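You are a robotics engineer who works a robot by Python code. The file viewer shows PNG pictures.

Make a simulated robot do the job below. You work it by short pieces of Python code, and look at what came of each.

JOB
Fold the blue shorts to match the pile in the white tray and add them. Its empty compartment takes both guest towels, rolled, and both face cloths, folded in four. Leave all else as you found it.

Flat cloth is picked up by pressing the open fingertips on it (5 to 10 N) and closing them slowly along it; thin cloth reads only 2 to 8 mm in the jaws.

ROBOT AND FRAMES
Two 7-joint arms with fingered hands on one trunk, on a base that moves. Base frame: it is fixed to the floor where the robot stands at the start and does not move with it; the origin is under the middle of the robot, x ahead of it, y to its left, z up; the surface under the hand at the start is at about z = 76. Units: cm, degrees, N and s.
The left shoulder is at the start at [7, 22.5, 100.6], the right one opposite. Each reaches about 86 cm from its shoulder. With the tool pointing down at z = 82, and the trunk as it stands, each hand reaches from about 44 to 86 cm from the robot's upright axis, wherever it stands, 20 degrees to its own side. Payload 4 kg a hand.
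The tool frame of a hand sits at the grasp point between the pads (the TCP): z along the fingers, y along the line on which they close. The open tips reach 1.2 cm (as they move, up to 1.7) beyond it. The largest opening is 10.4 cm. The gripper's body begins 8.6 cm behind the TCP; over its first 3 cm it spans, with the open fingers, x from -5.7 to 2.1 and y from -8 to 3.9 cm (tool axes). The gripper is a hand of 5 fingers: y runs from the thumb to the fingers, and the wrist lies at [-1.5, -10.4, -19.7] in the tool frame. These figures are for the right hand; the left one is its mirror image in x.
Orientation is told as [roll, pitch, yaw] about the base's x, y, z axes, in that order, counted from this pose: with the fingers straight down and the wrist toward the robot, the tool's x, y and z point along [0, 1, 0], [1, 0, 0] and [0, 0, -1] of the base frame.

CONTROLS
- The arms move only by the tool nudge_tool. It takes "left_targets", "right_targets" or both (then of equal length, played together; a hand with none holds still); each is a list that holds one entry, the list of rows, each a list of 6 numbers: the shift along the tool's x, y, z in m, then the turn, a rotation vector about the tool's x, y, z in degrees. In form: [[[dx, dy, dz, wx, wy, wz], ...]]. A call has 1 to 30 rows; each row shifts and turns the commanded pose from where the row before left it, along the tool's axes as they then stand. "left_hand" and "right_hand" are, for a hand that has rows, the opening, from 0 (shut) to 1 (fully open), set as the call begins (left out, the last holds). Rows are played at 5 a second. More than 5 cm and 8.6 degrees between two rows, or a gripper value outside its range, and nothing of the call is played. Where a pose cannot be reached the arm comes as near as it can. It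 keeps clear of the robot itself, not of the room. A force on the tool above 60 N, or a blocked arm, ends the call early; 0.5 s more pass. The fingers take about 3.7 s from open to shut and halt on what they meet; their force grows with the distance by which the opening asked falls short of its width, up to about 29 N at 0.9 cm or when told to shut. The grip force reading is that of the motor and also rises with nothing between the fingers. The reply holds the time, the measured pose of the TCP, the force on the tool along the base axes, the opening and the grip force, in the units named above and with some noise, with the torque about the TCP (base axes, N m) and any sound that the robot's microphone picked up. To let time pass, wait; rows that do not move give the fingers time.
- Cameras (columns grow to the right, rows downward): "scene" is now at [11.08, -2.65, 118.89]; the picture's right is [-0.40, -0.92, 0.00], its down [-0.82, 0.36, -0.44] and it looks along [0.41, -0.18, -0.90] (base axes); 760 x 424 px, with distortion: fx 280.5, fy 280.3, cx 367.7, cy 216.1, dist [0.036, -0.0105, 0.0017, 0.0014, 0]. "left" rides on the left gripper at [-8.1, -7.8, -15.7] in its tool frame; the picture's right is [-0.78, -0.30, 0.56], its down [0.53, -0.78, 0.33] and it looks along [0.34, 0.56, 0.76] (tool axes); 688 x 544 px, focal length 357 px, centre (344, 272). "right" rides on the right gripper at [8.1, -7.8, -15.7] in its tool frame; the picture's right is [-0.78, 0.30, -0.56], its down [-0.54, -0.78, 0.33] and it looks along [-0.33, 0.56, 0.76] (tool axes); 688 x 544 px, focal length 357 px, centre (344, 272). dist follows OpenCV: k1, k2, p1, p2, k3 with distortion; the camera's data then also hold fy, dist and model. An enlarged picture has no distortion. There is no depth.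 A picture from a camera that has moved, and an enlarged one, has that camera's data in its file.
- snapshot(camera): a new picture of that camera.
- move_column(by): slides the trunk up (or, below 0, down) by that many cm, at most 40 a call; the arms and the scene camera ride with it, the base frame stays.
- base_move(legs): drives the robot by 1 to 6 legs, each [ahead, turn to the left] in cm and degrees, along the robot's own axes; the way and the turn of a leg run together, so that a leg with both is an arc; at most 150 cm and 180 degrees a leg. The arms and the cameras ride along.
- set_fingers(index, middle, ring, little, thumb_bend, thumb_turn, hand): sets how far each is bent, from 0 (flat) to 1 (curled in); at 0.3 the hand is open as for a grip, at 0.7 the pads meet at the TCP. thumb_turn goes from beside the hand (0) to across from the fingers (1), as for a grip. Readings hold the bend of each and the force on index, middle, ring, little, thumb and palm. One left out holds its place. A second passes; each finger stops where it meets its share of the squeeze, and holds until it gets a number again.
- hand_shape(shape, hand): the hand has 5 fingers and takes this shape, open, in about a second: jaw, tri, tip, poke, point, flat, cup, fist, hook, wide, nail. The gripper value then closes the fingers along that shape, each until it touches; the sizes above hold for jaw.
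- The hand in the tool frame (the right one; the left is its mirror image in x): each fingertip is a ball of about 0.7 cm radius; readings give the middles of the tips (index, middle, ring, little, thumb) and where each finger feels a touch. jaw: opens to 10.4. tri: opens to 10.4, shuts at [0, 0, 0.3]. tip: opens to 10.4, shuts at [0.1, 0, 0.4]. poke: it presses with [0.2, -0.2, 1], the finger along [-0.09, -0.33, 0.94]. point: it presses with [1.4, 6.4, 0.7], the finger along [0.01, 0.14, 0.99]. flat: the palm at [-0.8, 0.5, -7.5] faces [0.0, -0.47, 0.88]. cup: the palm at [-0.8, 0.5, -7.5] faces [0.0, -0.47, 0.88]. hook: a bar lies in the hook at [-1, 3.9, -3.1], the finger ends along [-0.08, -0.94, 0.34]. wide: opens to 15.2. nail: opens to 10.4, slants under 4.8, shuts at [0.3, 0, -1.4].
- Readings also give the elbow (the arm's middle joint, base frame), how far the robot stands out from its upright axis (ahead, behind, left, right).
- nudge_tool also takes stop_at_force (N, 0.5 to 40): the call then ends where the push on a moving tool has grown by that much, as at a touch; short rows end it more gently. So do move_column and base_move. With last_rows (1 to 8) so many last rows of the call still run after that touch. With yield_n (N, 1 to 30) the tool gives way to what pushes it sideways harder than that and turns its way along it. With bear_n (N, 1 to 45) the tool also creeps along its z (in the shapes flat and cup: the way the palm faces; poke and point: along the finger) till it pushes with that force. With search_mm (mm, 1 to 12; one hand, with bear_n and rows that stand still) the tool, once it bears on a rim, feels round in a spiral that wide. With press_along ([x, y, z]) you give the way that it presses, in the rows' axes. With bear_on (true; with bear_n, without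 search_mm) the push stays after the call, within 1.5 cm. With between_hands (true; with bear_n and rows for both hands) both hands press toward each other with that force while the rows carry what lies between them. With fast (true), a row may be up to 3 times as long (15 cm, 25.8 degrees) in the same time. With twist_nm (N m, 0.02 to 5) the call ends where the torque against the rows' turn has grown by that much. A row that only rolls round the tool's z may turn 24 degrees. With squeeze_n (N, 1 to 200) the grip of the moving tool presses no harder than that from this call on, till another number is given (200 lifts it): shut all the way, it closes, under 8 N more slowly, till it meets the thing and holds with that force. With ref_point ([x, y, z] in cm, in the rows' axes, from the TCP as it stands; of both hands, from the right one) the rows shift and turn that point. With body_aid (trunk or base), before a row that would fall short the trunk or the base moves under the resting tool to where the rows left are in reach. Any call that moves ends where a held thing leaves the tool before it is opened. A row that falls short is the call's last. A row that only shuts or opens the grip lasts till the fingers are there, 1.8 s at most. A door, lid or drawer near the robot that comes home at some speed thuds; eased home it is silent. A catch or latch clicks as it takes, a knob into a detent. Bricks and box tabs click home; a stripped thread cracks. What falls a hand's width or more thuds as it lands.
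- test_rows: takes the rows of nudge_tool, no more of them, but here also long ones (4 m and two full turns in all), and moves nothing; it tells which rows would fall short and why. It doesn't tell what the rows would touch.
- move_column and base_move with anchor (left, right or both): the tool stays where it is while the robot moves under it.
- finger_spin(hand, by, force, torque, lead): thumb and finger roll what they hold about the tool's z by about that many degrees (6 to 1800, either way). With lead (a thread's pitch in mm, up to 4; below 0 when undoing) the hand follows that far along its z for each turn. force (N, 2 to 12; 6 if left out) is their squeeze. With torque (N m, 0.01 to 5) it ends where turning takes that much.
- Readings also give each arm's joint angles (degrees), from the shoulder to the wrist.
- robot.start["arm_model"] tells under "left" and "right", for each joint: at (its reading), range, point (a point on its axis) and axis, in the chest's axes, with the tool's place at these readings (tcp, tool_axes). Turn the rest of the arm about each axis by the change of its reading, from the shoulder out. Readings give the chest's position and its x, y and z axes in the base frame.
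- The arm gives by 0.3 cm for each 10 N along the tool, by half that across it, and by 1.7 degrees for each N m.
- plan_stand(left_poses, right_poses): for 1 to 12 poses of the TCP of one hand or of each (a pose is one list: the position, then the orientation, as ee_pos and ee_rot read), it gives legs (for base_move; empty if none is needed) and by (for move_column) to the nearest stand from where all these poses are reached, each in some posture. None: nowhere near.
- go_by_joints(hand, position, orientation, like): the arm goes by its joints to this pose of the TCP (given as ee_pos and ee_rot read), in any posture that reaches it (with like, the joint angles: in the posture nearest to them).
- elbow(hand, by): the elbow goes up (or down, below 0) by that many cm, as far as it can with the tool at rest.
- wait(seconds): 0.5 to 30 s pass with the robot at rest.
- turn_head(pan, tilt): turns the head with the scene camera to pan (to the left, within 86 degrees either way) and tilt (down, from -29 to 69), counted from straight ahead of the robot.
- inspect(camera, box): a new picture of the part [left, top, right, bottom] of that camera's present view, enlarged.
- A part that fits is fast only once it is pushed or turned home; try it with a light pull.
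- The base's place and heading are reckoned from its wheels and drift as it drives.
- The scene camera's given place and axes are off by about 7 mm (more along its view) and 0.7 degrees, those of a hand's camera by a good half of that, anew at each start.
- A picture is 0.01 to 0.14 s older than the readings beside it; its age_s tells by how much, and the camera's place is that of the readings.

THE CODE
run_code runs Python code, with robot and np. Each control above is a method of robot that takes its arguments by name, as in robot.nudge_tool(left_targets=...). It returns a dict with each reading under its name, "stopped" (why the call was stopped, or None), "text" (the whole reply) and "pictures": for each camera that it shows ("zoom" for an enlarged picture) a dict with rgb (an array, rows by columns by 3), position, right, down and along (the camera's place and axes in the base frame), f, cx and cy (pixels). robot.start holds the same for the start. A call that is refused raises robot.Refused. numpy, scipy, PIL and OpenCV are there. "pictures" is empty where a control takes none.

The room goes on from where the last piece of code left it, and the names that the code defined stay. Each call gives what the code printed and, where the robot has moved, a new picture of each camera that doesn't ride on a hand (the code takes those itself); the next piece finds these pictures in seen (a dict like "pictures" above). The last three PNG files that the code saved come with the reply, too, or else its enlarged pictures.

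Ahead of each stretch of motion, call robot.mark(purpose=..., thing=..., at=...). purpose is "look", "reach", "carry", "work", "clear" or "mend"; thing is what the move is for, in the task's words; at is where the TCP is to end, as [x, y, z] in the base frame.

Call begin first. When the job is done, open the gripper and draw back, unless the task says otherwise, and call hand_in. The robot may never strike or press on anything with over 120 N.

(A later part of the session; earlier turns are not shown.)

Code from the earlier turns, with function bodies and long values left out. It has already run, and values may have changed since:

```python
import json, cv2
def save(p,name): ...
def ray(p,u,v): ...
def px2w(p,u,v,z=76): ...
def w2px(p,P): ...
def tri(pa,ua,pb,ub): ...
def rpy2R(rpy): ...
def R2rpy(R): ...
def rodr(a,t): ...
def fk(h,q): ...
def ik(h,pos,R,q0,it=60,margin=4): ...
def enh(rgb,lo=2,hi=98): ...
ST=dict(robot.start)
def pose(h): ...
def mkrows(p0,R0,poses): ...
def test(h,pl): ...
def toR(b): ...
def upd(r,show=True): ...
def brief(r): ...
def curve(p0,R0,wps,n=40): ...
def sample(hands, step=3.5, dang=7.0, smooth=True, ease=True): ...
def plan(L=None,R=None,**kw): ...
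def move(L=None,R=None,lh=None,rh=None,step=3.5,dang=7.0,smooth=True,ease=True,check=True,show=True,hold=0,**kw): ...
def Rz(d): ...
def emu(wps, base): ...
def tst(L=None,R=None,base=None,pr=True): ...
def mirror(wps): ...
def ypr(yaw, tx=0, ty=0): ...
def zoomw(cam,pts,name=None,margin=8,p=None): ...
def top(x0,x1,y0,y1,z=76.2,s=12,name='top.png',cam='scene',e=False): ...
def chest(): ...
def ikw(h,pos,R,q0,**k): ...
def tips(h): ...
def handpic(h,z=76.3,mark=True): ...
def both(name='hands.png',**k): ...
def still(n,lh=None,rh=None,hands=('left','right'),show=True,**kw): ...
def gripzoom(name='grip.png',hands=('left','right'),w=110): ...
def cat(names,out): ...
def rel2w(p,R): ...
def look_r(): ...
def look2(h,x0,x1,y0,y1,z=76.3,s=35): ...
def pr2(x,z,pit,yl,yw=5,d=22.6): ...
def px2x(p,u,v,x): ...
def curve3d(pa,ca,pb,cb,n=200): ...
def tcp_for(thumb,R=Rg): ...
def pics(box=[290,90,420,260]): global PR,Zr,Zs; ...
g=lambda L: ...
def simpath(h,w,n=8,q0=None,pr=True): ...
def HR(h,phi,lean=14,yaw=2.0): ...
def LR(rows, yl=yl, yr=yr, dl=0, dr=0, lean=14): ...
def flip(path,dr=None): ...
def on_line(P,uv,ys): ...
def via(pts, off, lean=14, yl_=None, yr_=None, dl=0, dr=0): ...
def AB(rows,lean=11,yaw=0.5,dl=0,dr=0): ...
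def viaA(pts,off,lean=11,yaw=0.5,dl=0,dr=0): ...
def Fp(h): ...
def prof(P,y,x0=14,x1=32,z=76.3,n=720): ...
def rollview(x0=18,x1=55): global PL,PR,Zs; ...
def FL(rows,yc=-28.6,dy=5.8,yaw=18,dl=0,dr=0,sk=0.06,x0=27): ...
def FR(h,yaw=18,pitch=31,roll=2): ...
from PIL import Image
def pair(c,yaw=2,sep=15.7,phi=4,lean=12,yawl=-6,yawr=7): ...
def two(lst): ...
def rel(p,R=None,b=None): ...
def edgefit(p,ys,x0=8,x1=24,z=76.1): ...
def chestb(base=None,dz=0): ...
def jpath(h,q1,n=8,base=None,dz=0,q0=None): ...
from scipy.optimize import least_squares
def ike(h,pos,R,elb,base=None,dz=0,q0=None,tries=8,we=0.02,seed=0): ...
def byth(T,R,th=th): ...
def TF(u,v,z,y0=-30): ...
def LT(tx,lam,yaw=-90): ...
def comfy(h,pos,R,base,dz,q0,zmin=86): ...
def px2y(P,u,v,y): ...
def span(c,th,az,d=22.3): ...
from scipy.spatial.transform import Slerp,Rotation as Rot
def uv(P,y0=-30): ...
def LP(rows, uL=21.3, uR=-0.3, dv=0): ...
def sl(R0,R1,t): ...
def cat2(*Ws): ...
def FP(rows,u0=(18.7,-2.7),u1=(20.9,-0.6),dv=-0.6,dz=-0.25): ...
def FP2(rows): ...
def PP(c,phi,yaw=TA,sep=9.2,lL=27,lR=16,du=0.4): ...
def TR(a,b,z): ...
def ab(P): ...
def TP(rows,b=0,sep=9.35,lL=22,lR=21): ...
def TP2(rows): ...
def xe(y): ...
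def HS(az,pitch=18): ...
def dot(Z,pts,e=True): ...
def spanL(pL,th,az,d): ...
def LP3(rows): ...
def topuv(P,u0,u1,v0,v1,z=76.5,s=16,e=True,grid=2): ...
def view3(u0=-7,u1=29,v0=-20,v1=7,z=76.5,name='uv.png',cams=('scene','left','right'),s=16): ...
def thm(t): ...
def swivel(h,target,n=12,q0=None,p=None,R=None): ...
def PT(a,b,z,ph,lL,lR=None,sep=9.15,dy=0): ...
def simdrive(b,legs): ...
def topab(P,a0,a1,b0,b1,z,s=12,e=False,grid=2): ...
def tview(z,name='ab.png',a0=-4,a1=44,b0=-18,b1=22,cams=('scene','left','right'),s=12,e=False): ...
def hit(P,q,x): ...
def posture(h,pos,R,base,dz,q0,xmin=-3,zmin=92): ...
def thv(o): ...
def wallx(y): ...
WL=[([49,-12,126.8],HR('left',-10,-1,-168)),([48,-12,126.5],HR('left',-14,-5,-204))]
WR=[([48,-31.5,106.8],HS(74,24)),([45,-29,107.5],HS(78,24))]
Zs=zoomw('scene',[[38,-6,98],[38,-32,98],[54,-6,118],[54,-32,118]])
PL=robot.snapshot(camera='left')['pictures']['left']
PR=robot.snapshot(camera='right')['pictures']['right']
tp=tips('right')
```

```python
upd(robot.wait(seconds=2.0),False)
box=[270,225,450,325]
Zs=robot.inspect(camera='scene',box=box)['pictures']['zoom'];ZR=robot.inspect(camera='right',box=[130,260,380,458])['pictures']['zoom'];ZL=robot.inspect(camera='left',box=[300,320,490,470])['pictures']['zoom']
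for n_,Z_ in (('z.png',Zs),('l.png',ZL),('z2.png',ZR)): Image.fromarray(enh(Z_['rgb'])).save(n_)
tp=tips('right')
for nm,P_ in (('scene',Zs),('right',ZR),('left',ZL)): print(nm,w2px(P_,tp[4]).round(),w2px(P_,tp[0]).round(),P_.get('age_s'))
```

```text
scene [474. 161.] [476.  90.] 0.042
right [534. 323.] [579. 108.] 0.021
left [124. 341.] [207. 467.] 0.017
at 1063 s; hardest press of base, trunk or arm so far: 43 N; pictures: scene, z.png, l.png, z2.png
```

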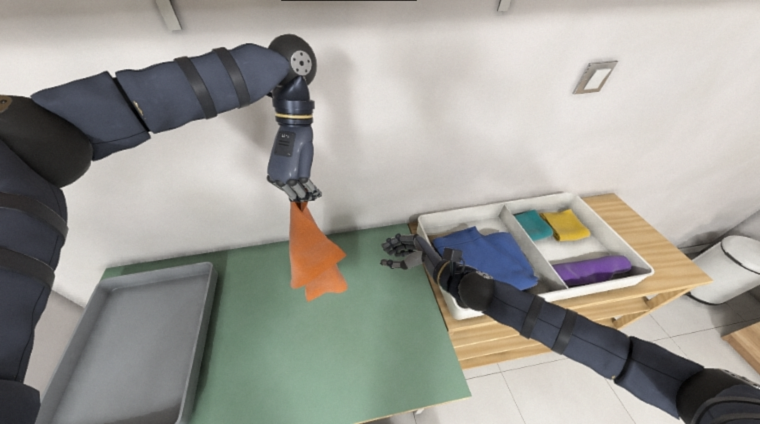

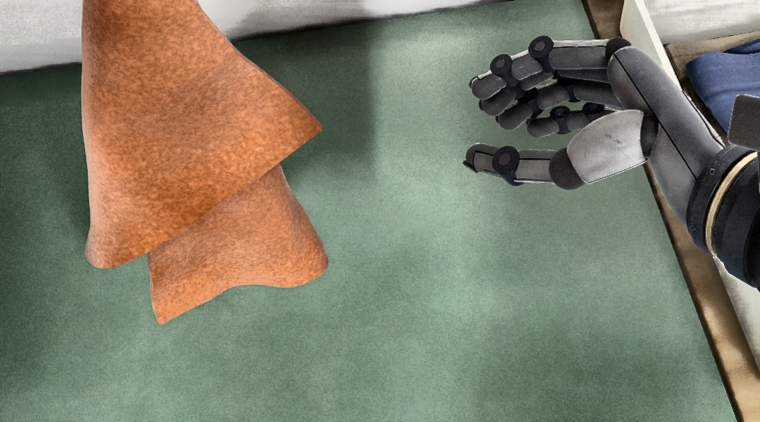

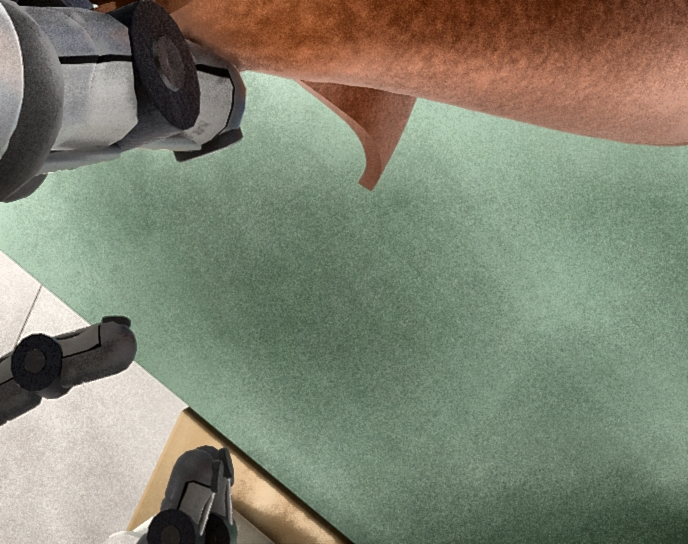

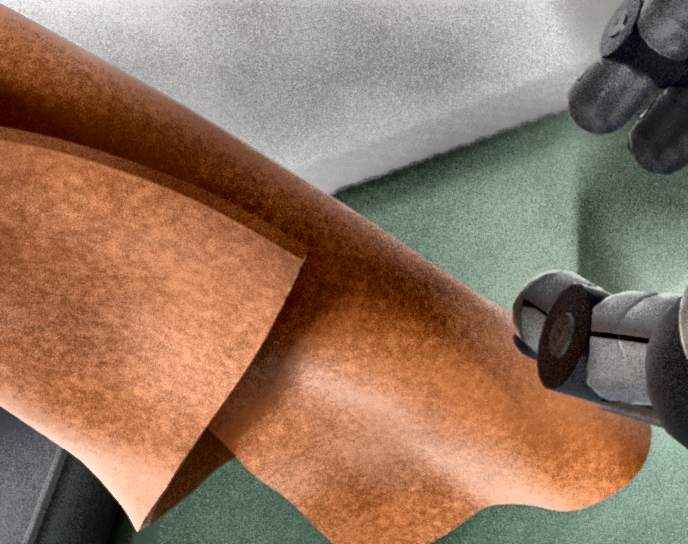

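```python
def omask(rgb):
    c=rgb.astype(int);return (c[...,0]>c[...,1]+35)&(c[...,0]>c[...,2]+55)
import time
out=[]
for i in range(14):
    Z_=robot.inspect(camera='scene',box=box)['pictures']['zoom'];m=omask(Z_['rgb'])[:200,:430]
    m=cv2.morphologyEx(m.astype(np.uint8),cv2.MORPH_OPEN,np.ones((3,3)));ys,xs=np.nonzero(m);k=np.argmax(xs-0.15*ys)
    P=px2w(Z_,xs[k],ys[k],105.8);out.append(P);print(xs[k],ys[k],P.round(1))
    time.sleep(0.25)
```

```text
320 125 [ 47.  -19.7 105.8]
320 125 [ 47.  -19.7 105.8]
320 125 [ 47.  -19.7 105.8]
320 125 [ 47.  -19.7 105.8]
320 125 [ 47.  -19.7 105.8]
320 125 [ 47.  -19.7 105.8]
320 125 [ 47.  -19.7 105.8]
320 125 [ 47.  -19.7 105.8]
320 125 [ 47.  -19.7 105.8]
320 125 [ 47.  -19.7 105.8]
320 125 [ 47.  -19.7 105.8]
320 125 [ 47.  -19.7 105.8]
320 125 [ 47.  -19.7 105.8]
320 125 [ 47.  -19.7 105.8]
at 1063 s; hardest press of base, trunk or arm so far: 43 N; pictures: 2027_zoom.png, 2028_zoom.png, 2029_zoom.png
```

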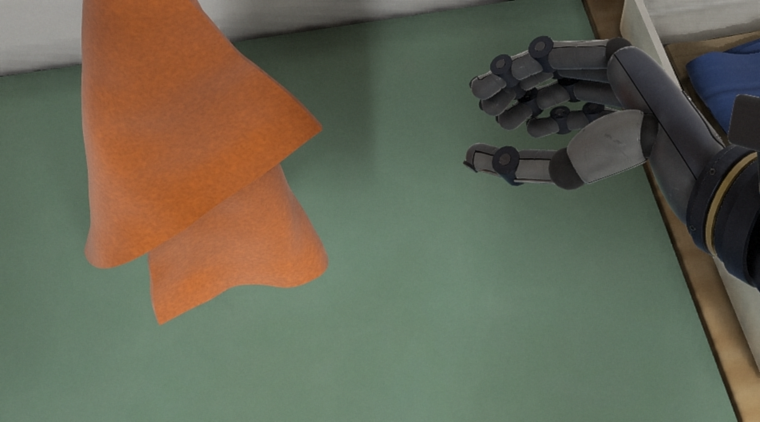

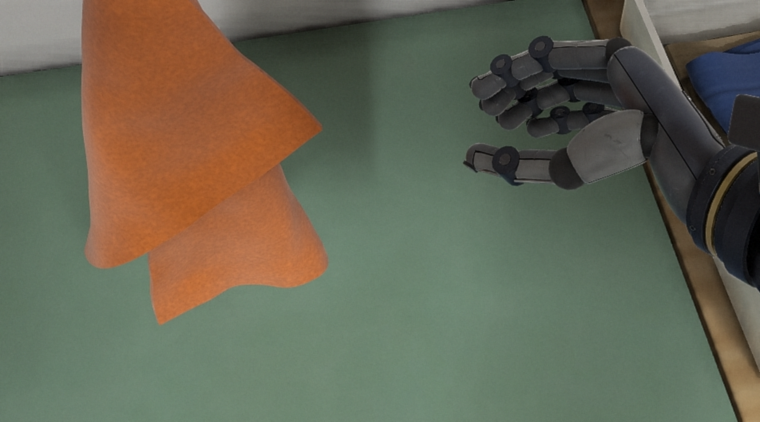

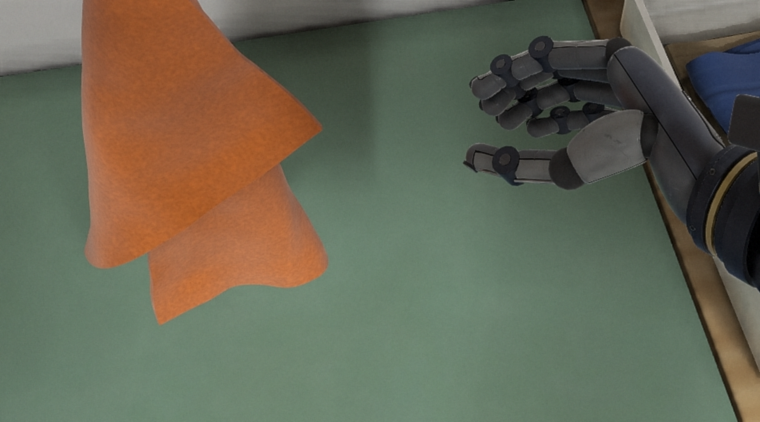

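```python
bs=np.array([8,-4]);br=np.array([14,-18]);bl=np.array([-12,3])
s_,r_,l_=np.array((322,127))-bs,np.array((305,258))-br,np.array((366,186))-bl
for a,b in (((Zs,s_),(ZR,r_)),((ZL,l_),(ZR,r_)),((Zs,s_),(ZL,l_))):
    r=tri(*a,*b);print(r[0].round(1),r[1].round(2))
print(curve3d(ZL,np.array([(366,186),(372,160),(350,120),(310,88)])-bl,ZR,np.array([(305,258),(240,215),(170,180),(80,150),(0,133)])-br).round(1))
print(curve3d(Zs,np.array([(322,127),(290,95),(240,52)])-bs,ZR,np.array([(305,258),(240,218),(170,184),(80,154),(0,138)])-br).round(1))
print(curve3d(Zs,np.array([(322,127),(280,162),(220,205),(150,252)])-bs,ZR,np.array([(305,258),(270,325),(210,425),(140,530)])-br).round(1))
```

```text
[ 46.3 -19.3 105.8] 0.47
[ 46.3 -19.3 105.6] 0.27
[ 46.5 -19.3 105.9] 0.14
[[ 46.3 -19.3 105.6   0.3]
 [ 46.9 -17.5 108.5   0. ]
 [ 46.7 -15.9 111.6   0. ]
 [ 46.  -15.8 112.5   0.8]]
[[ 46.1 -19.4 106.6   0. ]
 [ 46.6 -17.8 109.3   0. ]
 [ 46.9 -15.3 112.3   0.8]]
[[ 46.3 -19.3 105.8   0.5]
 [ 45.6 -16.7 103.9   0. ]
 [ 44.4 -13.  101.6   0. ]
 [ 43.   -8.5  98.9   0. ]]
at 1063 s; hardest press of base, trunk or arm so far: 43 N; pictures: none, as the robot has not moved
```

```python
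RG=HS(88,28);G=np.array([46.1,-17.2,106.7])
WR=[([45.8,-24.5,107.6],HS(85,27)),([46.1,-21.2,107.0],RG)]
simpath('right',WR+[(G,RG)])
move(R=WR,rh=0.26,step=1.8)
print(ST['right_joint angles'])
Zs=robot.inspect(camera='scene',box=[300,225,420,292])['pictures']['zoom'];ZR=robot.inspect(camera='right',box=[220,230,440,404])['pictures']['zoom'];ZL=robot.inspect(camera='left',box=[330,320,470,430])['pictures']['zoom']
for n_,Z_ in (('z.png',Zs),('l.png',ZL),('z2.png',ZR)): Image.fromarray(enh(Z_['rgb'])).save(n_)
```

```text
[ 40.7  40.  -76.8  98.3   0.2 -11.9 125.9] 0.02 elbow [ 15.2 -65.1 123.9]
[ 44.6  35.3 -81.3  94.8   1.8 -11.9 125. ] 0.01 elbow [ 17.7 -63.1 123.9]
[ 43.7  29.5 -80.8  92.7   0.4 -15.5 124.6] 0.0 elbow [ 18.7 -60.2 122.4]
t 1064.2 stopped: None base [-6.47, -21.04, -4.2] chest z 143.68
  L [47.98, -11.96, 126.41] [5.0, 14.2, 155.8] F [-1.2, -0.4, 3.2] open 0.0 grip 14.1 [0.0, 0.1, 0.0, 0.0, 0.1, 0.1]
  R [45.99, -21.05, 107.01] [62.1, 0.0, -1.8] F [1.4, -0.2, 0.6] open 2.78 grip 0.1 [0.1, 0.0, 0.1, 0.1, 0.0, 0.0]
  > right joints allow a turn about the tool's z of: [180.0, -360.0]
  > hardest press of base, trunk or arm so far: 43 N
  > stops so far: 2
[44.2, 35.2, -80.8, 94.8, 3.3, -11.8, 123.1]
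at 1065 s; hardest press of base, trunk or arm so far: 43 N; pictures: scene, z.png, l.png, z2.png
```

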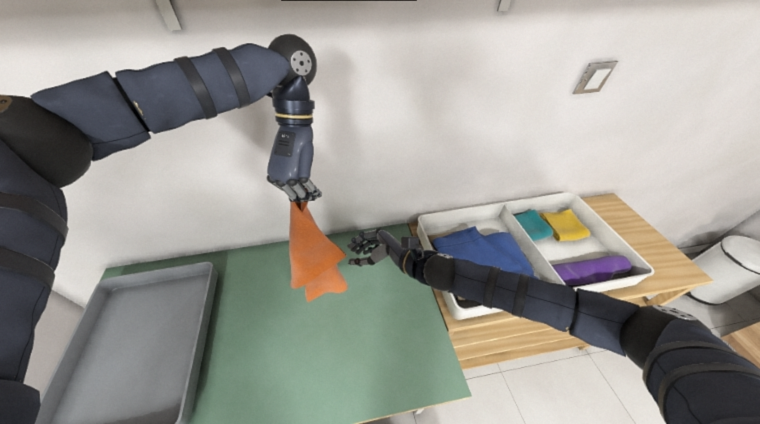

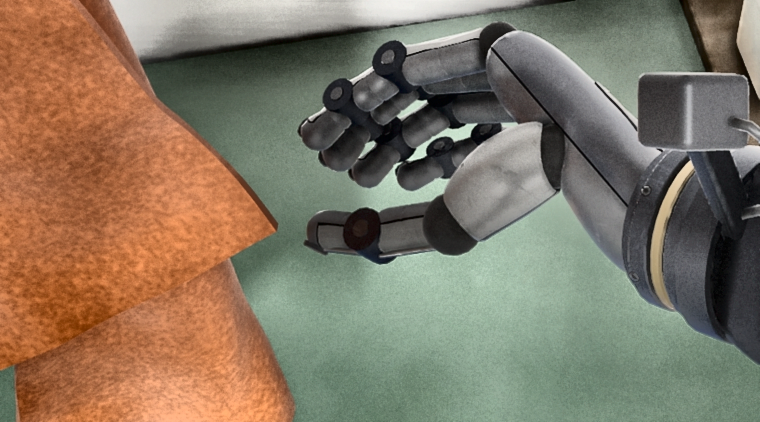

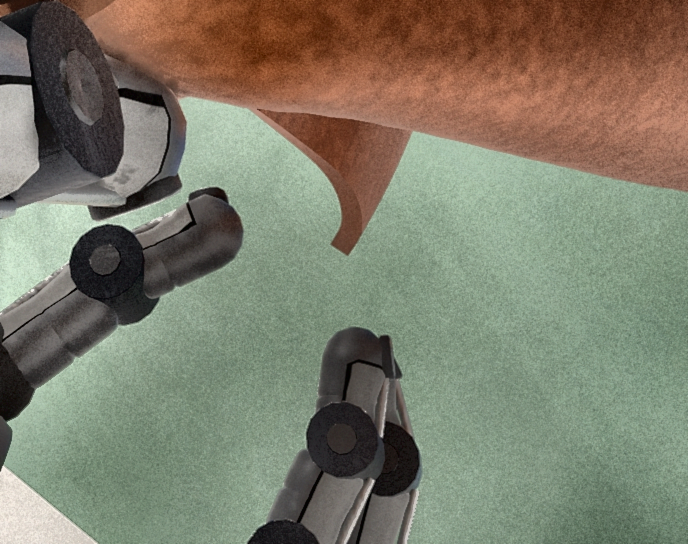

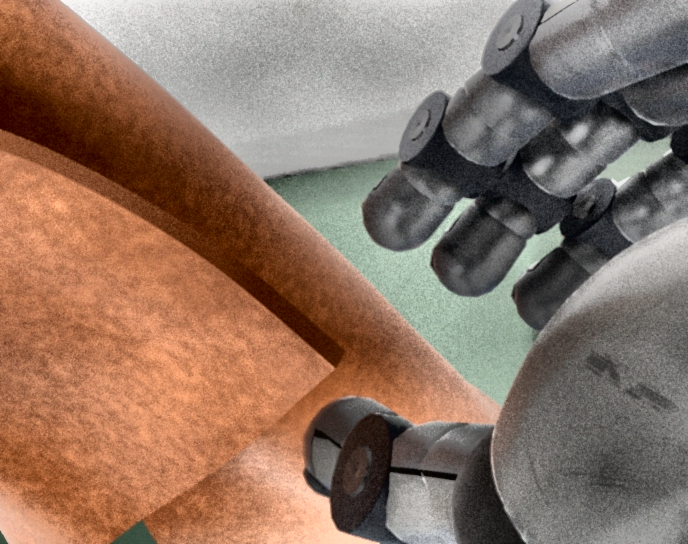

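```python
move(R=[([46.2,-17.2,106.7],RG)],rh=0.22,step=1.2)
print(tips('right').round(1))
Zs=robot.inspect(camera='scene',box=[295,220,395,276])['pictures']['zoom'];ZR=robot.inspect(camera='right',box=[220,230,440,404])['pictures']['zoom'];ZL=robot.inspect(camera='left',box=[330,310,470,420])['pictures']['zoom']
for n_,Z_ in (('z.png',Zs),('l.png',ZL),('z2.png',ZR)): Image.fromarray(enh(Z_['rgb'])).save(n_)
```

```text
t 1066.7 stopped: None base [-6.47, -21.04, -4.2] chest z 143.75
  L [47.98, -11.96, 126.39] [5.0, 14.2, 155.8] F [-1.6, -0.1, 2.9] open 0.0 grip 14.3 [0.1, 0.1, 0.0, 0.0, 0.0, 0.1]
  R [46.3, -17.29, 106.67] [62.1, 0.0, -1.8] F [0.8, -1.0, 0.3] open 2.47 grip 0.1 [0.0, 0.0, 0.0, 0.0, 0.1, 0.0]
  > right joints allow a turn about the tool's z of: [180.0, -120.0]
  > hardest press of base, trunk or arm so far: 43 N
  > stops so far: 2
[[ 48.1 -16.7 107. ]
 [ 48.1 -17.4 105.5]
 [ 48.1 -18.7 104.2]
 [ 48.3 -20.3 103.6]
 [ 44.4 -17.  106.5]]
at 1068 s; hardest press of base, trunk or arm so far: 43 N; pictures: scene, z.png, l.png, z2.png
```

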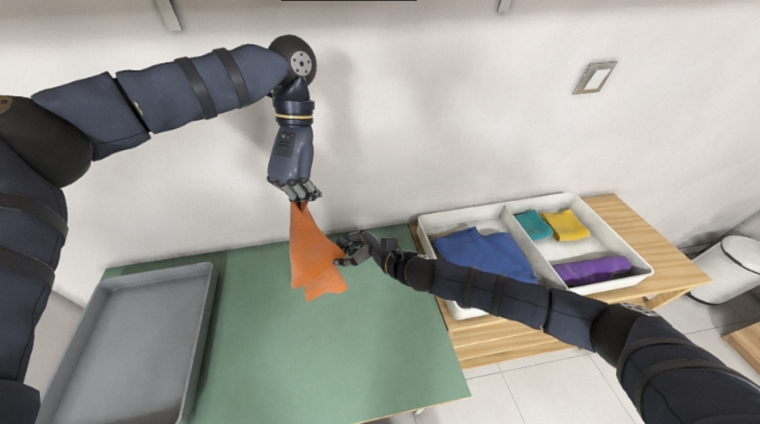

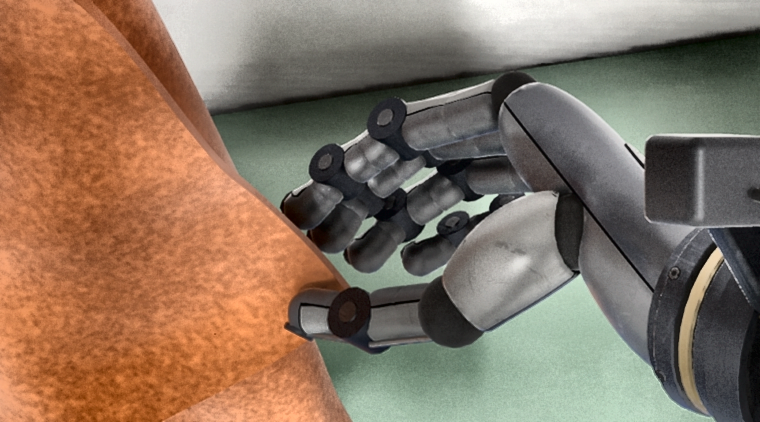

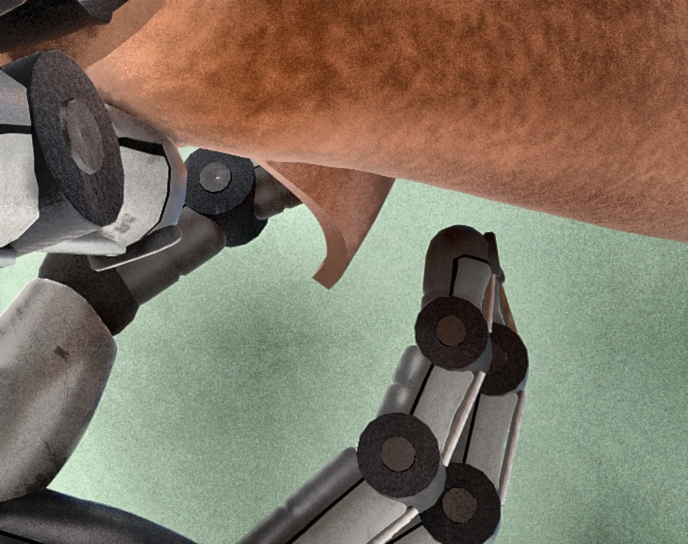

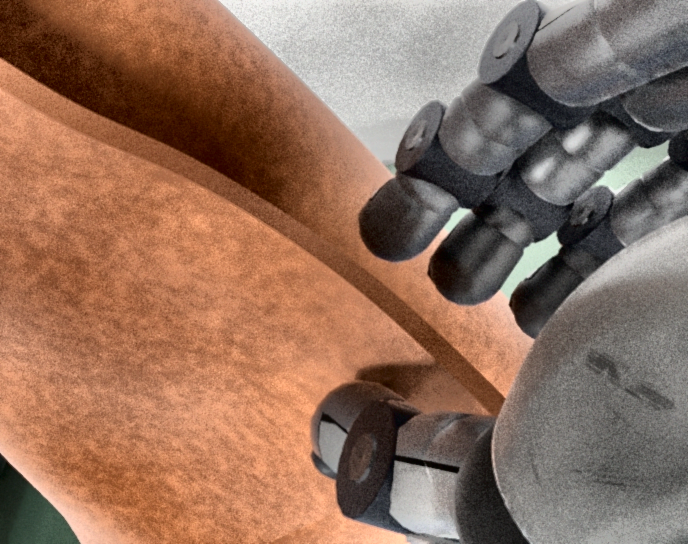

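```python
move(R=[([46.3,-16.9,106.6],RG)],rh=0.0,step=0.2,hold=5,squeeze_n=14)
gripzoom()
S=robot.snapshot(camera='scene')['pictures']['scene'];PL=robot.snapshot(camera='left')['pictures']['left'];save(PL,'l.png')
Ze=robot.inspect(camera='scene',box=[330,330,490,424])['pictures']['zoom'];save(Ze,'z.png')
print(np.linalg.norm(pose('left')[0]-pose('right')[0]))
k=edgefit(Ze,np.arange(-48,-22,4),x0=17,x1=26)
k2=edgefit(PL,np.arange(-20,22,5),x0=6,x1=22)
```

```text
t 1071.6 stopped: None base [-6.47, -21.04, -4.2] chest z 143.75
  L [47.97, -11.97, 126.41] [5.0, 14.2, 155.8] F [-1.5, 0.1, 2.6] open 0.0 grip 14.2 [0.0, 0.1, 0.0, 0.0, 0.0, 0.0]
  R [46.26, -16.92, 106.66] [62.1, 0.0, -2.3] F [1.2, -0.3, 0.6] open 0.0 grip 14.5 [0.0, 0.1, 0.0, 0.1, 0.0, 0.1]
  > right joints allow a turn about the tool's z of: [180.0, -120.0]
  > hardest press of base, trunk or arm so far: 43 N
  > stops so far: 2
20.432550012174204
[[-48.0, 19.85], [-44.0, 19.4], [-40.0, 18.95], [-36.0, 18.5], [-32.0, 18.05], [-28.0, 17.6], [-24.0, 17.15]]
[-0.1125 14.45  ]
[[-20.0, 15.1], [-15.0, 13.85], [-10.0, 13.15], [-5.0, 13.1], [0.0, 12.8], [5.0, 12.25], [10.0, 11.55], [15.0, 10.8], [20.0, 10.15]]
[-0.11       12.52777778]
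at 1073 s; hardest press of base, trunk or arm so far: 43 N; pictures: scene, grip.png, l.png, z.png
```

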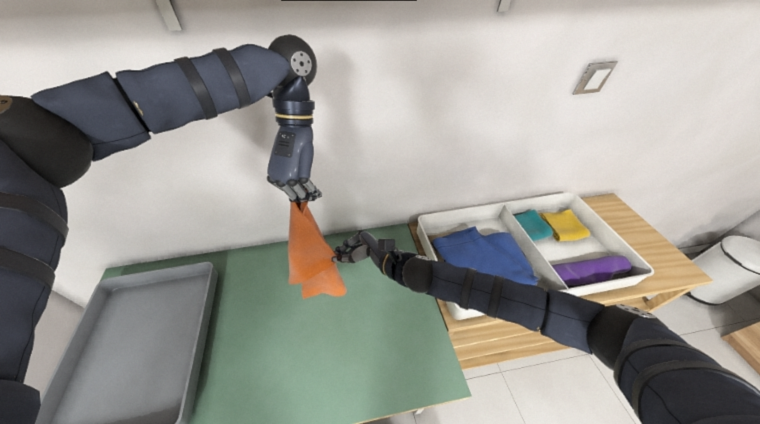

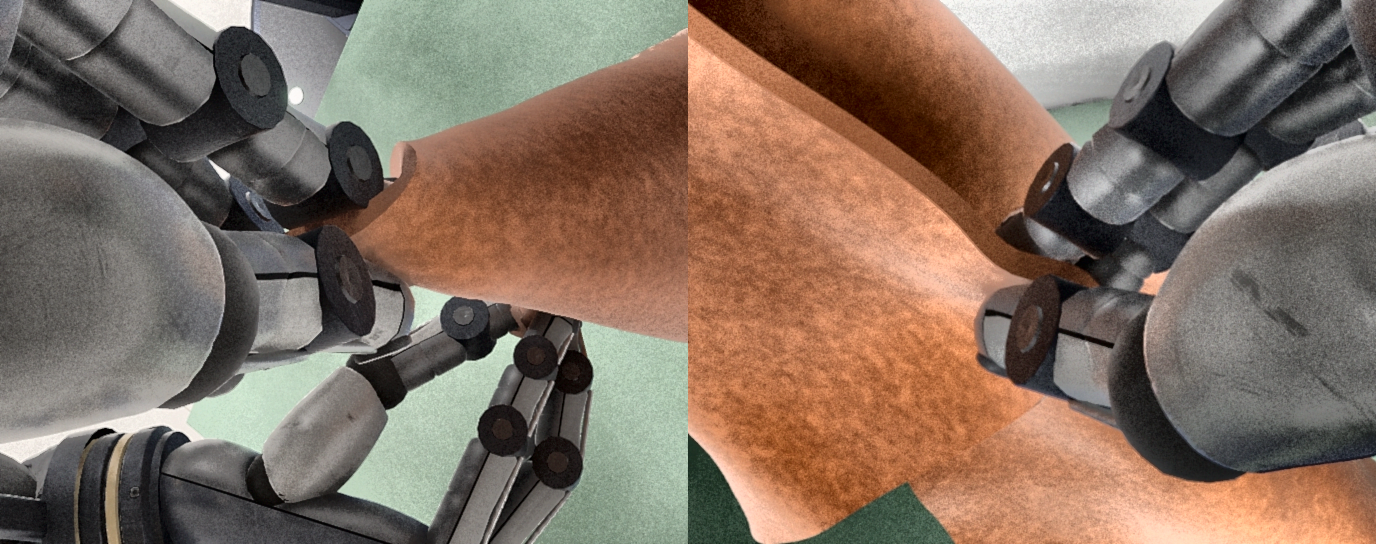

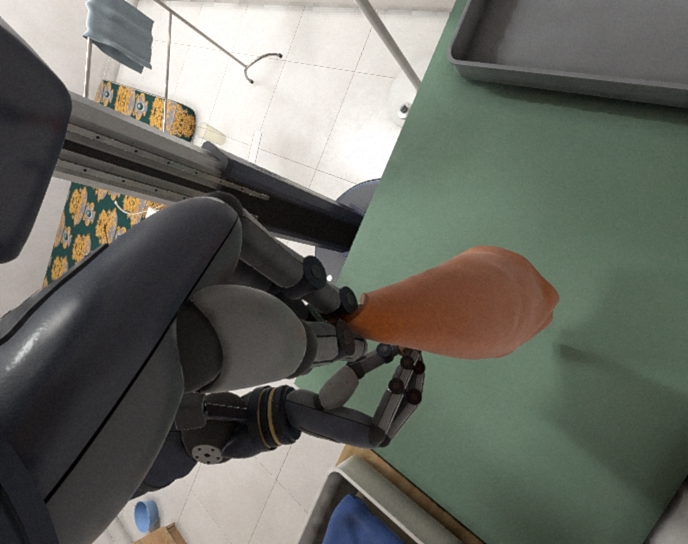

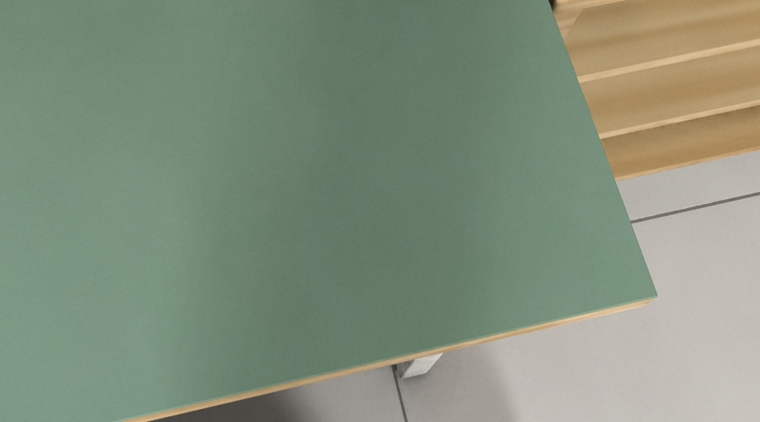

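```python
def xe(y): return 14.2-0.1125*y
TA=6.4
print('corner',uv(px2w(Ze,657,295,76.1)),'base',uv([-6.47,-21.04,0]))
W={'L':[],'R':[]}
for pL,yw,phl,lnl,th_,az,d,phr,lnr,ywr in [((49,-11.7,126.3),-160,-9,-1,25,80,20.5,5,61,-2),((51,-11.5,126),-105,-1,3,36,88,20.6,11,57,0),((53.5,-12,125.3),-52,9,6,53,93,21,17,45,2),((55.3,-12.3,123.3),-13,19,10,73,96,21.4,23,28,4),(TF(40,13,121.3),TA-2,26,13,90,TA+90,21.8,26,14,TA+2)]:
    a,b=spanL(pL,th_,az,d);W['L'].append((a,HR('left',phl,lnl,yw)));W['R'].append((b,HR('right',phr,lnr,ywr)));print(a.round(1),b.round(1))
simpath('left',W['L']);simpath('right',W['R']);tst(**W)
```

```text
corner [  0.3 -20.8  76.1] base [-22.9  11.6   0. ]
[ 49.  -11.7 126.3] [ 47.5 -20.2 107.7]
[ 51.  -11.5 126. ] [ 50.6 -23.6 109.3]
[ 53.5 -12.  125.3] [ 54.4 -28.7 112.7]
[ 55.3 -12.3 123.3] [ 57.4 -32.7 117. ]
[ 55.9 -12.6 121.3] [ 58.3 -34.3 121.3]
[  96.6   26.2  -94.8   69.4  122.6  -99.9 -110.6] 0.0 elbow [ 33.7  11.2 147.1]
[ 95.3  36.4 -95.4  73.6 128.9 -76.4 -67.1] 0.0 elbow [ 31.5  16.6 146.1]
[ 102.2   49.4 -108.4   96.6  108.3  -34.6   -7.4] 0.01 elbow [ 26.8  22.8 148. ]
[  94.7   50.1 -106.4  112.6   32.3  -44.9   85.2] 0.0 elbow [ 26.9  23.  145. ]
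[  84.8   44.8 -102.7  115.1   12.2  -65.7  106.3] 0.0 elbow [ 28.8  20.7 141.1]
[ 42.6  32.8 -77.6  93.   -1.9 -12.1 121.9] 0.0 elbow [ 17.6 -61.8 122.8]
[ 48.1  35.6 -79.7  90.5  -2.2  -7.8 120. ] 0.01 elbow [ 18.8 -63.3 125.3]
[ 63.   40.5 -90.7  92.    1.5 -11.5 116.9] 0.02 elbow [ 21.  -65.8 131.7]
[  79.7   41.7 -103.1   96.5    7.7  -23.6  109.4] 0.02 elbow [ 22.9 -66.5 138.7]
[  92.1   40.6 -110.9  100.9   15.1  -33.   100.6] 0.01 elbow [ 23.8 -66.1 144. ]
every row is in reach
at 1073 s; hardest press of base, trunk or arm so far: 43 N; pictures: scene
```

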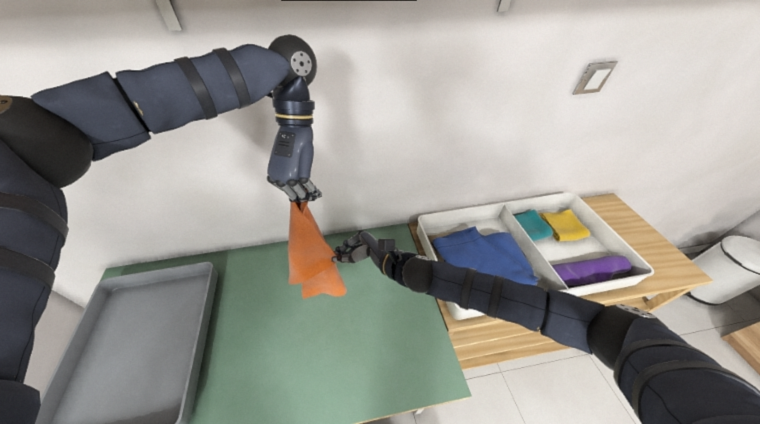

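```python
robot.mark(purpose='work',thing='orange guest towel (spread and lay flat)',at=TF(40,13,121.3).round(1).tolist())
move(L=W['L'][:3],R=W['R'][:3],step=2.5,dang=7.5)
print(ST['left_joint angles'],ST['right_joint angles'])
both()
Zs=zoomw('scene',[[42,0,80],[42,-38,80],[64,0,128],[64,-38,128]]);Image.fromarray(enh(Zs['rgb'])).save('z.png')
```

```text
t 1078.1 stopped: None base [-6.47, -21.04, -4.2] chest z 143.83
  L [53.54, -12.06, 125.31] [-6.2, -9.2, -52.2] F [-1.7, -0.4, 2.6] open 0.0 grip 14.3 [0.1, 0.0, 0.1, 0.1, 0.0, 0.1]
  R [54.4, -28.73, 112.7] [44.7, -16.8, 2.3] F [-0.7, 0.9, -0.9] open 0.0 grip 14.0 [0.0, 0.0, 0.0, 0.0, 0.0, 0.0]
  > left joints allow a turn about the tool's z of: [150.0, -10.0]
  > right joints allow a turn about the tool's z of: [180.0, -130.0]
  > hardest press of base, trunk or arm so far: 43 N
  > stops so far: 2
[102.1, 49.3, -108.5, 96.5, 109.0, -34.4, -8.1] [63.2, 40.4, -90.8, 91.8, 4.0, -11.3, 114.4]
at 1080 s; hardest press of base, trunk or arm so far: 43 N; pictures: scene, hands.png, z.png
```

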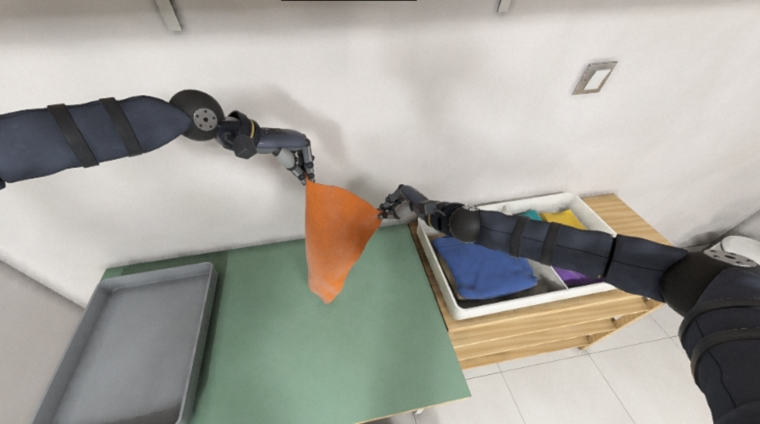

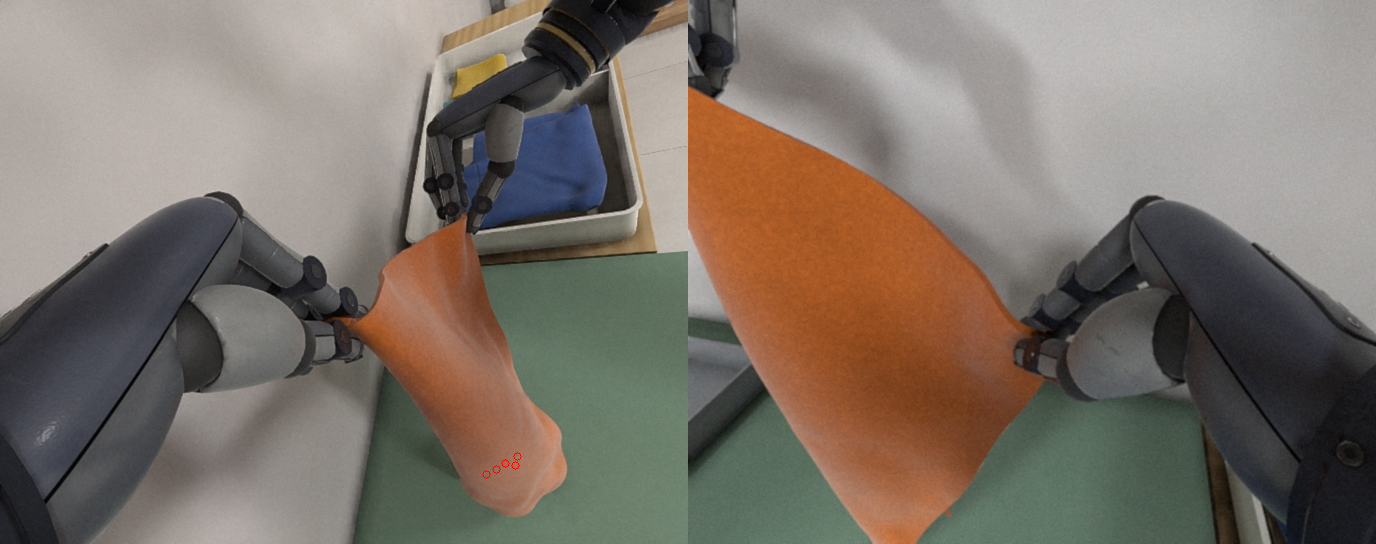

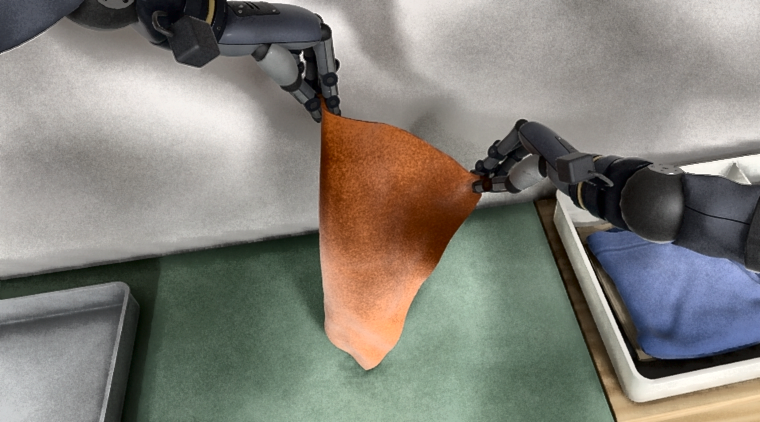

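```python
move(L=W['L'][3:],R=W['R'][3:],step=2.2,dang=6)
print(ST['left_joint angles'],ST['right_joint angles'],ST['left_elbow'],ST['right_elbow'])
both()
Zs=zoomw('scene',[[46,0,78],[46,-42,78],[68,0,124],[68,-42,124]]);Image.fromarray(enh(Zs['rgb'])).save('z.png')
```

```text
t 1085.0 stopped: None base [-6.47, -21.04, -4.2] chest z 143.73
  L [55.9, -12.56, 121.34] [-12.7, -26.2, 4.5] F [-1.1, -1.9, 2.1] open 0.0 grip 13.9 [0.0, 0.1, 0.0, 0.0, 0.1, 0.0]
  R [58.22, -34.25, 121.26] [14.2, -26.1, 8.4] F [-0.7, -0.3, -0.6] open 0.0 grip 13.5 [0.0, 0.0, 0.0, 0.1, 0.1, 0.0]
  > left joints allow a turn about the tool's z of: [350.0, -100.0]
  > right joints allow a turn about the tool's z of: [140.0, -340.0]
  > hardest press of base, trunk or arm so far: 43 N
  > stops so far: 2
[85.6, 44.6, -103.6, 115.3, 12.2, -66.2, 106.9] [92.3, 40.6, -111.3, 101.1, 14.6, -32.9, 101.4] [28.8, 20.6, 141.4] [23.8, -66.1, 144.09]
at 1087 s; hardest press of base, trunk or arm so far: 43 N; pictures: scene, hands.png, z.png
```

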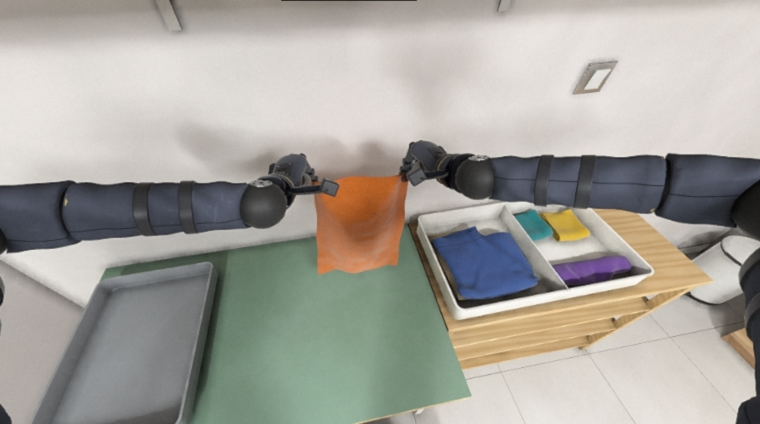

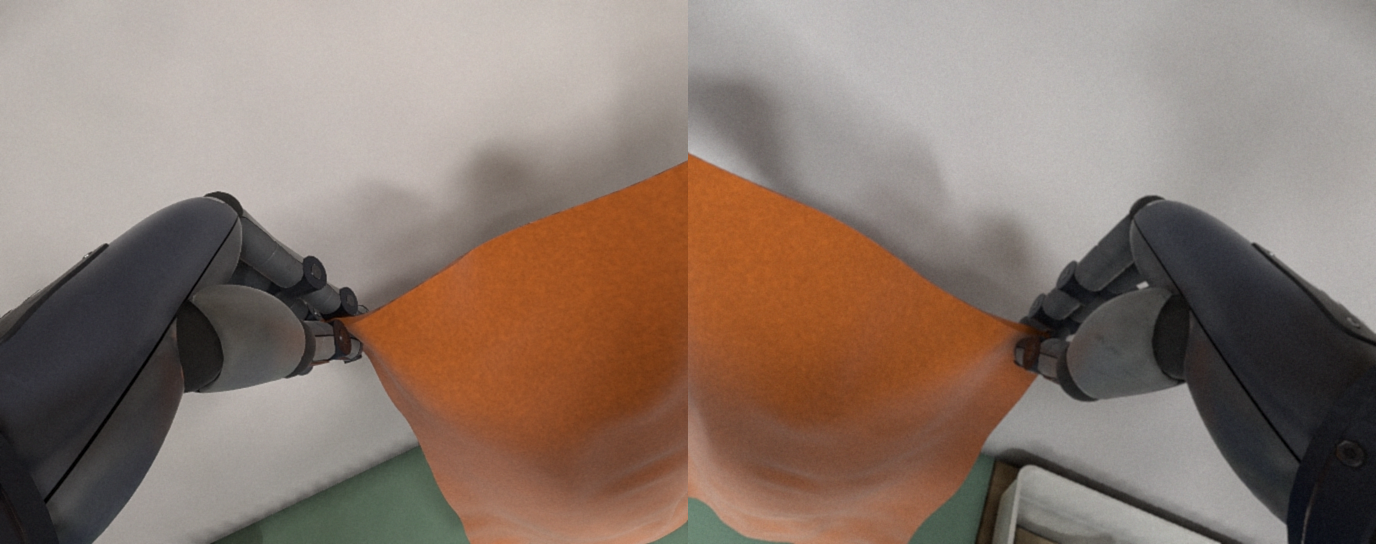

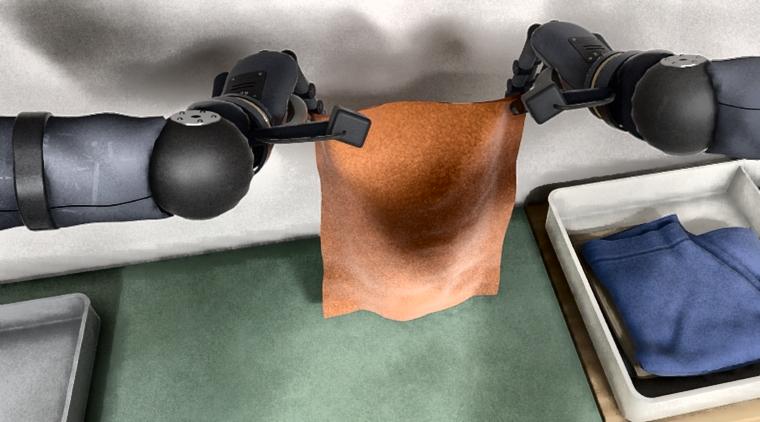

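```python
print('tail',uv(px2w(Zs,324,318,80.5)),uv(px2w(Zs,498,293,80.5)))
PL=robot.snapshot(camera='left')['pictures']['left']
def simseq(h,seq,q0=None,n=8,pr=True):
    q=np.radians(q0 if q0 is not None else ST[h+'_joint angles']);p0,R0=pose(h);b=np.array(ST['robot x, y, heading'],float);d0=0
    for it in seq:
        if it[0] is None: # elbow move
            c,C=chestb(list(b),d0);pc=C.T@(p0-c);Rc=C.T@R0;e0=(C@fk(h,q)[2][3]+c)[2]
            for t in np.linspace(0,1,9)[1:]:
                qp=q.copy()
                def f(q_):
                    p_,R_,P,A=fk(h,q_);return np.r_[p_-pc,20*Rot.from_matrix(Rc@R_.T).as_rotvec(),0.3*((C@P[3]+c)[2]-e0-it[1]*t),0.05*(q_-qp)]
                q=least_squares(f,q,max_nfev=60).x
            if pr:print('elb',np.degrees(q).round(0),(C@fk(h,q)[2][3]+c).round(0))
            continue
        p1,R1,b1,d1=it;b1=np.array(b1,float);mx=-99
        for t in np.linspace(0,1,n+1)[1:]:
            c,C=chestb(list(b+(b1-b)*t),d0+(d1-d0)*t);q,e,P=ik(h,C.T@(p0+(np.array(p1)-p0)*t-c),C.T@sl(R0,R1,t),q)
        if pr:print(uv(p1),np.degrees(q).round(0),round(e,2),'elbow',(C@P[3]+c).round(0))
        p0,R0,b,d0=np.array(p1,float),R1,b1,d1
    return np.degrees(q)
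VC=2.0
def TW(u,z,ph,sep=23,lean=14,vc=None,du=0,yw=0):
    vc=VC if vc is None else vc
    return (TF(u+du/2,vc+sep/2,z),HR('left',ph,lean,TA-yw)),(TF(u-du/2,vc-sep/2,z),HR('right',ph,lean,TA+yw))
def TV(u,z,ph,off,sep=23,lean=14,vc=None,du=0):
    return tuple((p-R@[0,off[0],off[1]],R) for p,R in TW(u,z,ph,sep,lean,vc,du))
b0=ST['robot x, y, heading'];b1=[-33.4,-21.6,6.4]
P1=[TV(u,z,p,(-0.45,0.4),lean=l) for (u,z,p),l in zip([(-4.35,77.1,55),(-3.6,78.9,24),(-1.9,79.5,-12),(-0.3,78.4,-42)],[13,11,9,8])]
P2=[TV(u,z,p,(-0.5,0.4),sep=16) for u,z,p in [(-0.55,77.5,66),(3.2,80.4,6),(7.1,78.5,-42)]]
for k,h in enumerate(('left','right')):
    seq=[(None,-22),(*TW(42,117.5,28)[k],b0,0),(*TW(28,104,36)[k],b0,0),(*TW(28,104,36)[k],b0,-14),(*TW(28,104,36)[k],b1,-14),(*TW(28,104,36)[k],b1,-35),(*TW(12,88,45)[k],b1,-35)]+[(*w[k],b1,-35) for w in P1+P2]
    print(h);simseq(h,seq)
```

```text
tail [42.2 16.2 80.5] [ 41.6 -10.7  80.5]
left
elb [ 32.  27. -36. 115.   2. -72.  55.] [ 21.  14. 119.]
[ 42.   13.5 117.5] [ 29.  27. -36. 109.  -4. -63.  59.] 0.01 elbow [ 19.  13. 118.]
[ 28.   13.5 104. ] [ -4.  25. -40. 113. -49. -47.  82.] 0.0 elbow [  3.  14. 113.]
[ 28.   13.5 104. ] [  6.  27. -39. 134. -28. -68.  62.] 0.0 elbow [  8.  14. 100.]
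[ 28.   13.5 104. ] [ 48.   4. -43.  65. -10. -37.  56.] 0.01 elbow [ -3.   5. 109.]
[ 28.   13.5 104. ] [ 67.   4. -40.  74.   9. -59.  45.] 0.0 elbow [ 2.  6. 97.]
[12.  13.5 88. ] [ 31.  15. -48. 109. -25. -56.  62.] 0.0 elbow [-12.  10.  82.]
[-4.4 13.6 77.7] [ -0.  20. -57. 116. -75. -50.  88.] 0.0 elbow [-29.  11.  77.]
[-3.3 13.6 79.4] [ 11.  11. -49. 127. -24. -77.  51.] 0.0 elbow [-22.   7.  77.]
[-1.4 13.6 79.8] [  28.   -3.  -32.  110.    6. -110.   40.] 0.0 elbow [-11.   1.  81.]
[ 0.3 13.6 78.4] [  51.    5.  -44.   79.   48. -111.   54.] 0.02 elbow [-2.  6. 89.]
[-0.7 10.1 78.1] [ 25.  21. -82. 102. -78. -70. 106.] 0.0 elbow [-16.  13.  80.]
[ 3.7 10.1 80.8] [ 41.  13. -55. 109.  11. -88.  65.] 0.0 elbow [-7. 10. 85.]
[ 7.7 10.1 78.5] [  60.   -4.  -41.   53.   46. -100.   47.] 0.01 elbow [ 1.  1. 94.]
right
elb [ 40.  28. -38. 101.  28. -53.  35.] [ 18. -60. 122.]
[ 42.   -9.5 117.5] [ 38.  26. -39.  95.  22. -45.  35.] 0.01 elbow [ 18. -59. 121.]
[ 28.   -9.5 104. ] [  0.  27. -29. 105.  -5. -20.  42.] 0.0 elbow [ -0. -58. 114.]
[ 28.   -9.5 104. ] [ 11.  35. -29. 125.   7. -44.  42.] 0.0 elbow [  5. -63. 103.]
[ 28.   -9.5 104. ] [ 44.  31. -37.  72.  28. -25.  30.] 0.01 elbow [ -1. -57. 110.]
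[ 28.   -9.5 104. ] [ 64.  34. -36.  80.  39. -49.  29.] 0.0 elbow [  4. -58.  98.]
[12.  -9.5 88. ] [ 15.  44. -21. 115.   5. -33.  51.] 0.0 elbow [-13. -65.  86.]
[-4.4 -9.6 77.7] [-31.  20.   2. 123. -25.   2.  50.] 0.0 elbow [-36. -56.  81.]
[-3.3 -9.6 79.4] [-10.  52. -13. 136.   9. -50.  55.] 0.0 elbow [-23. -69.  88.]
[-1.4 -9.6 79.8] [ 29.  48. -28. 119.  49. -89.  45.] 0.0 elbow [ -9. -66.  90.]
[ 0.3 -9.6 78.4] [  47.   35.  -37.   87.   61. -110.   37.] 0.0 elbow [ -1. -59.  91.]
[-0.7 -6.1 78.1] [-22.   3.   4. 113. -44.  19.  56.] 0.0 elbow [-34. -46.  77.]
[ 3.7 -6.1 80.8] [ 32.  52. -39. 120.  37. -67.  55.] 0.01 elbow [ -8. -67.  91.]
[ 7.7 -6.1 78.5] [  60.   29.  -48.   66.   67. -100.   35.] 0.0 elbow [  4. -55.  95.]
at 1089 s; hardest press of base, trunk or arm so far: 43 N; pictures: none, as the robot has not moved
```

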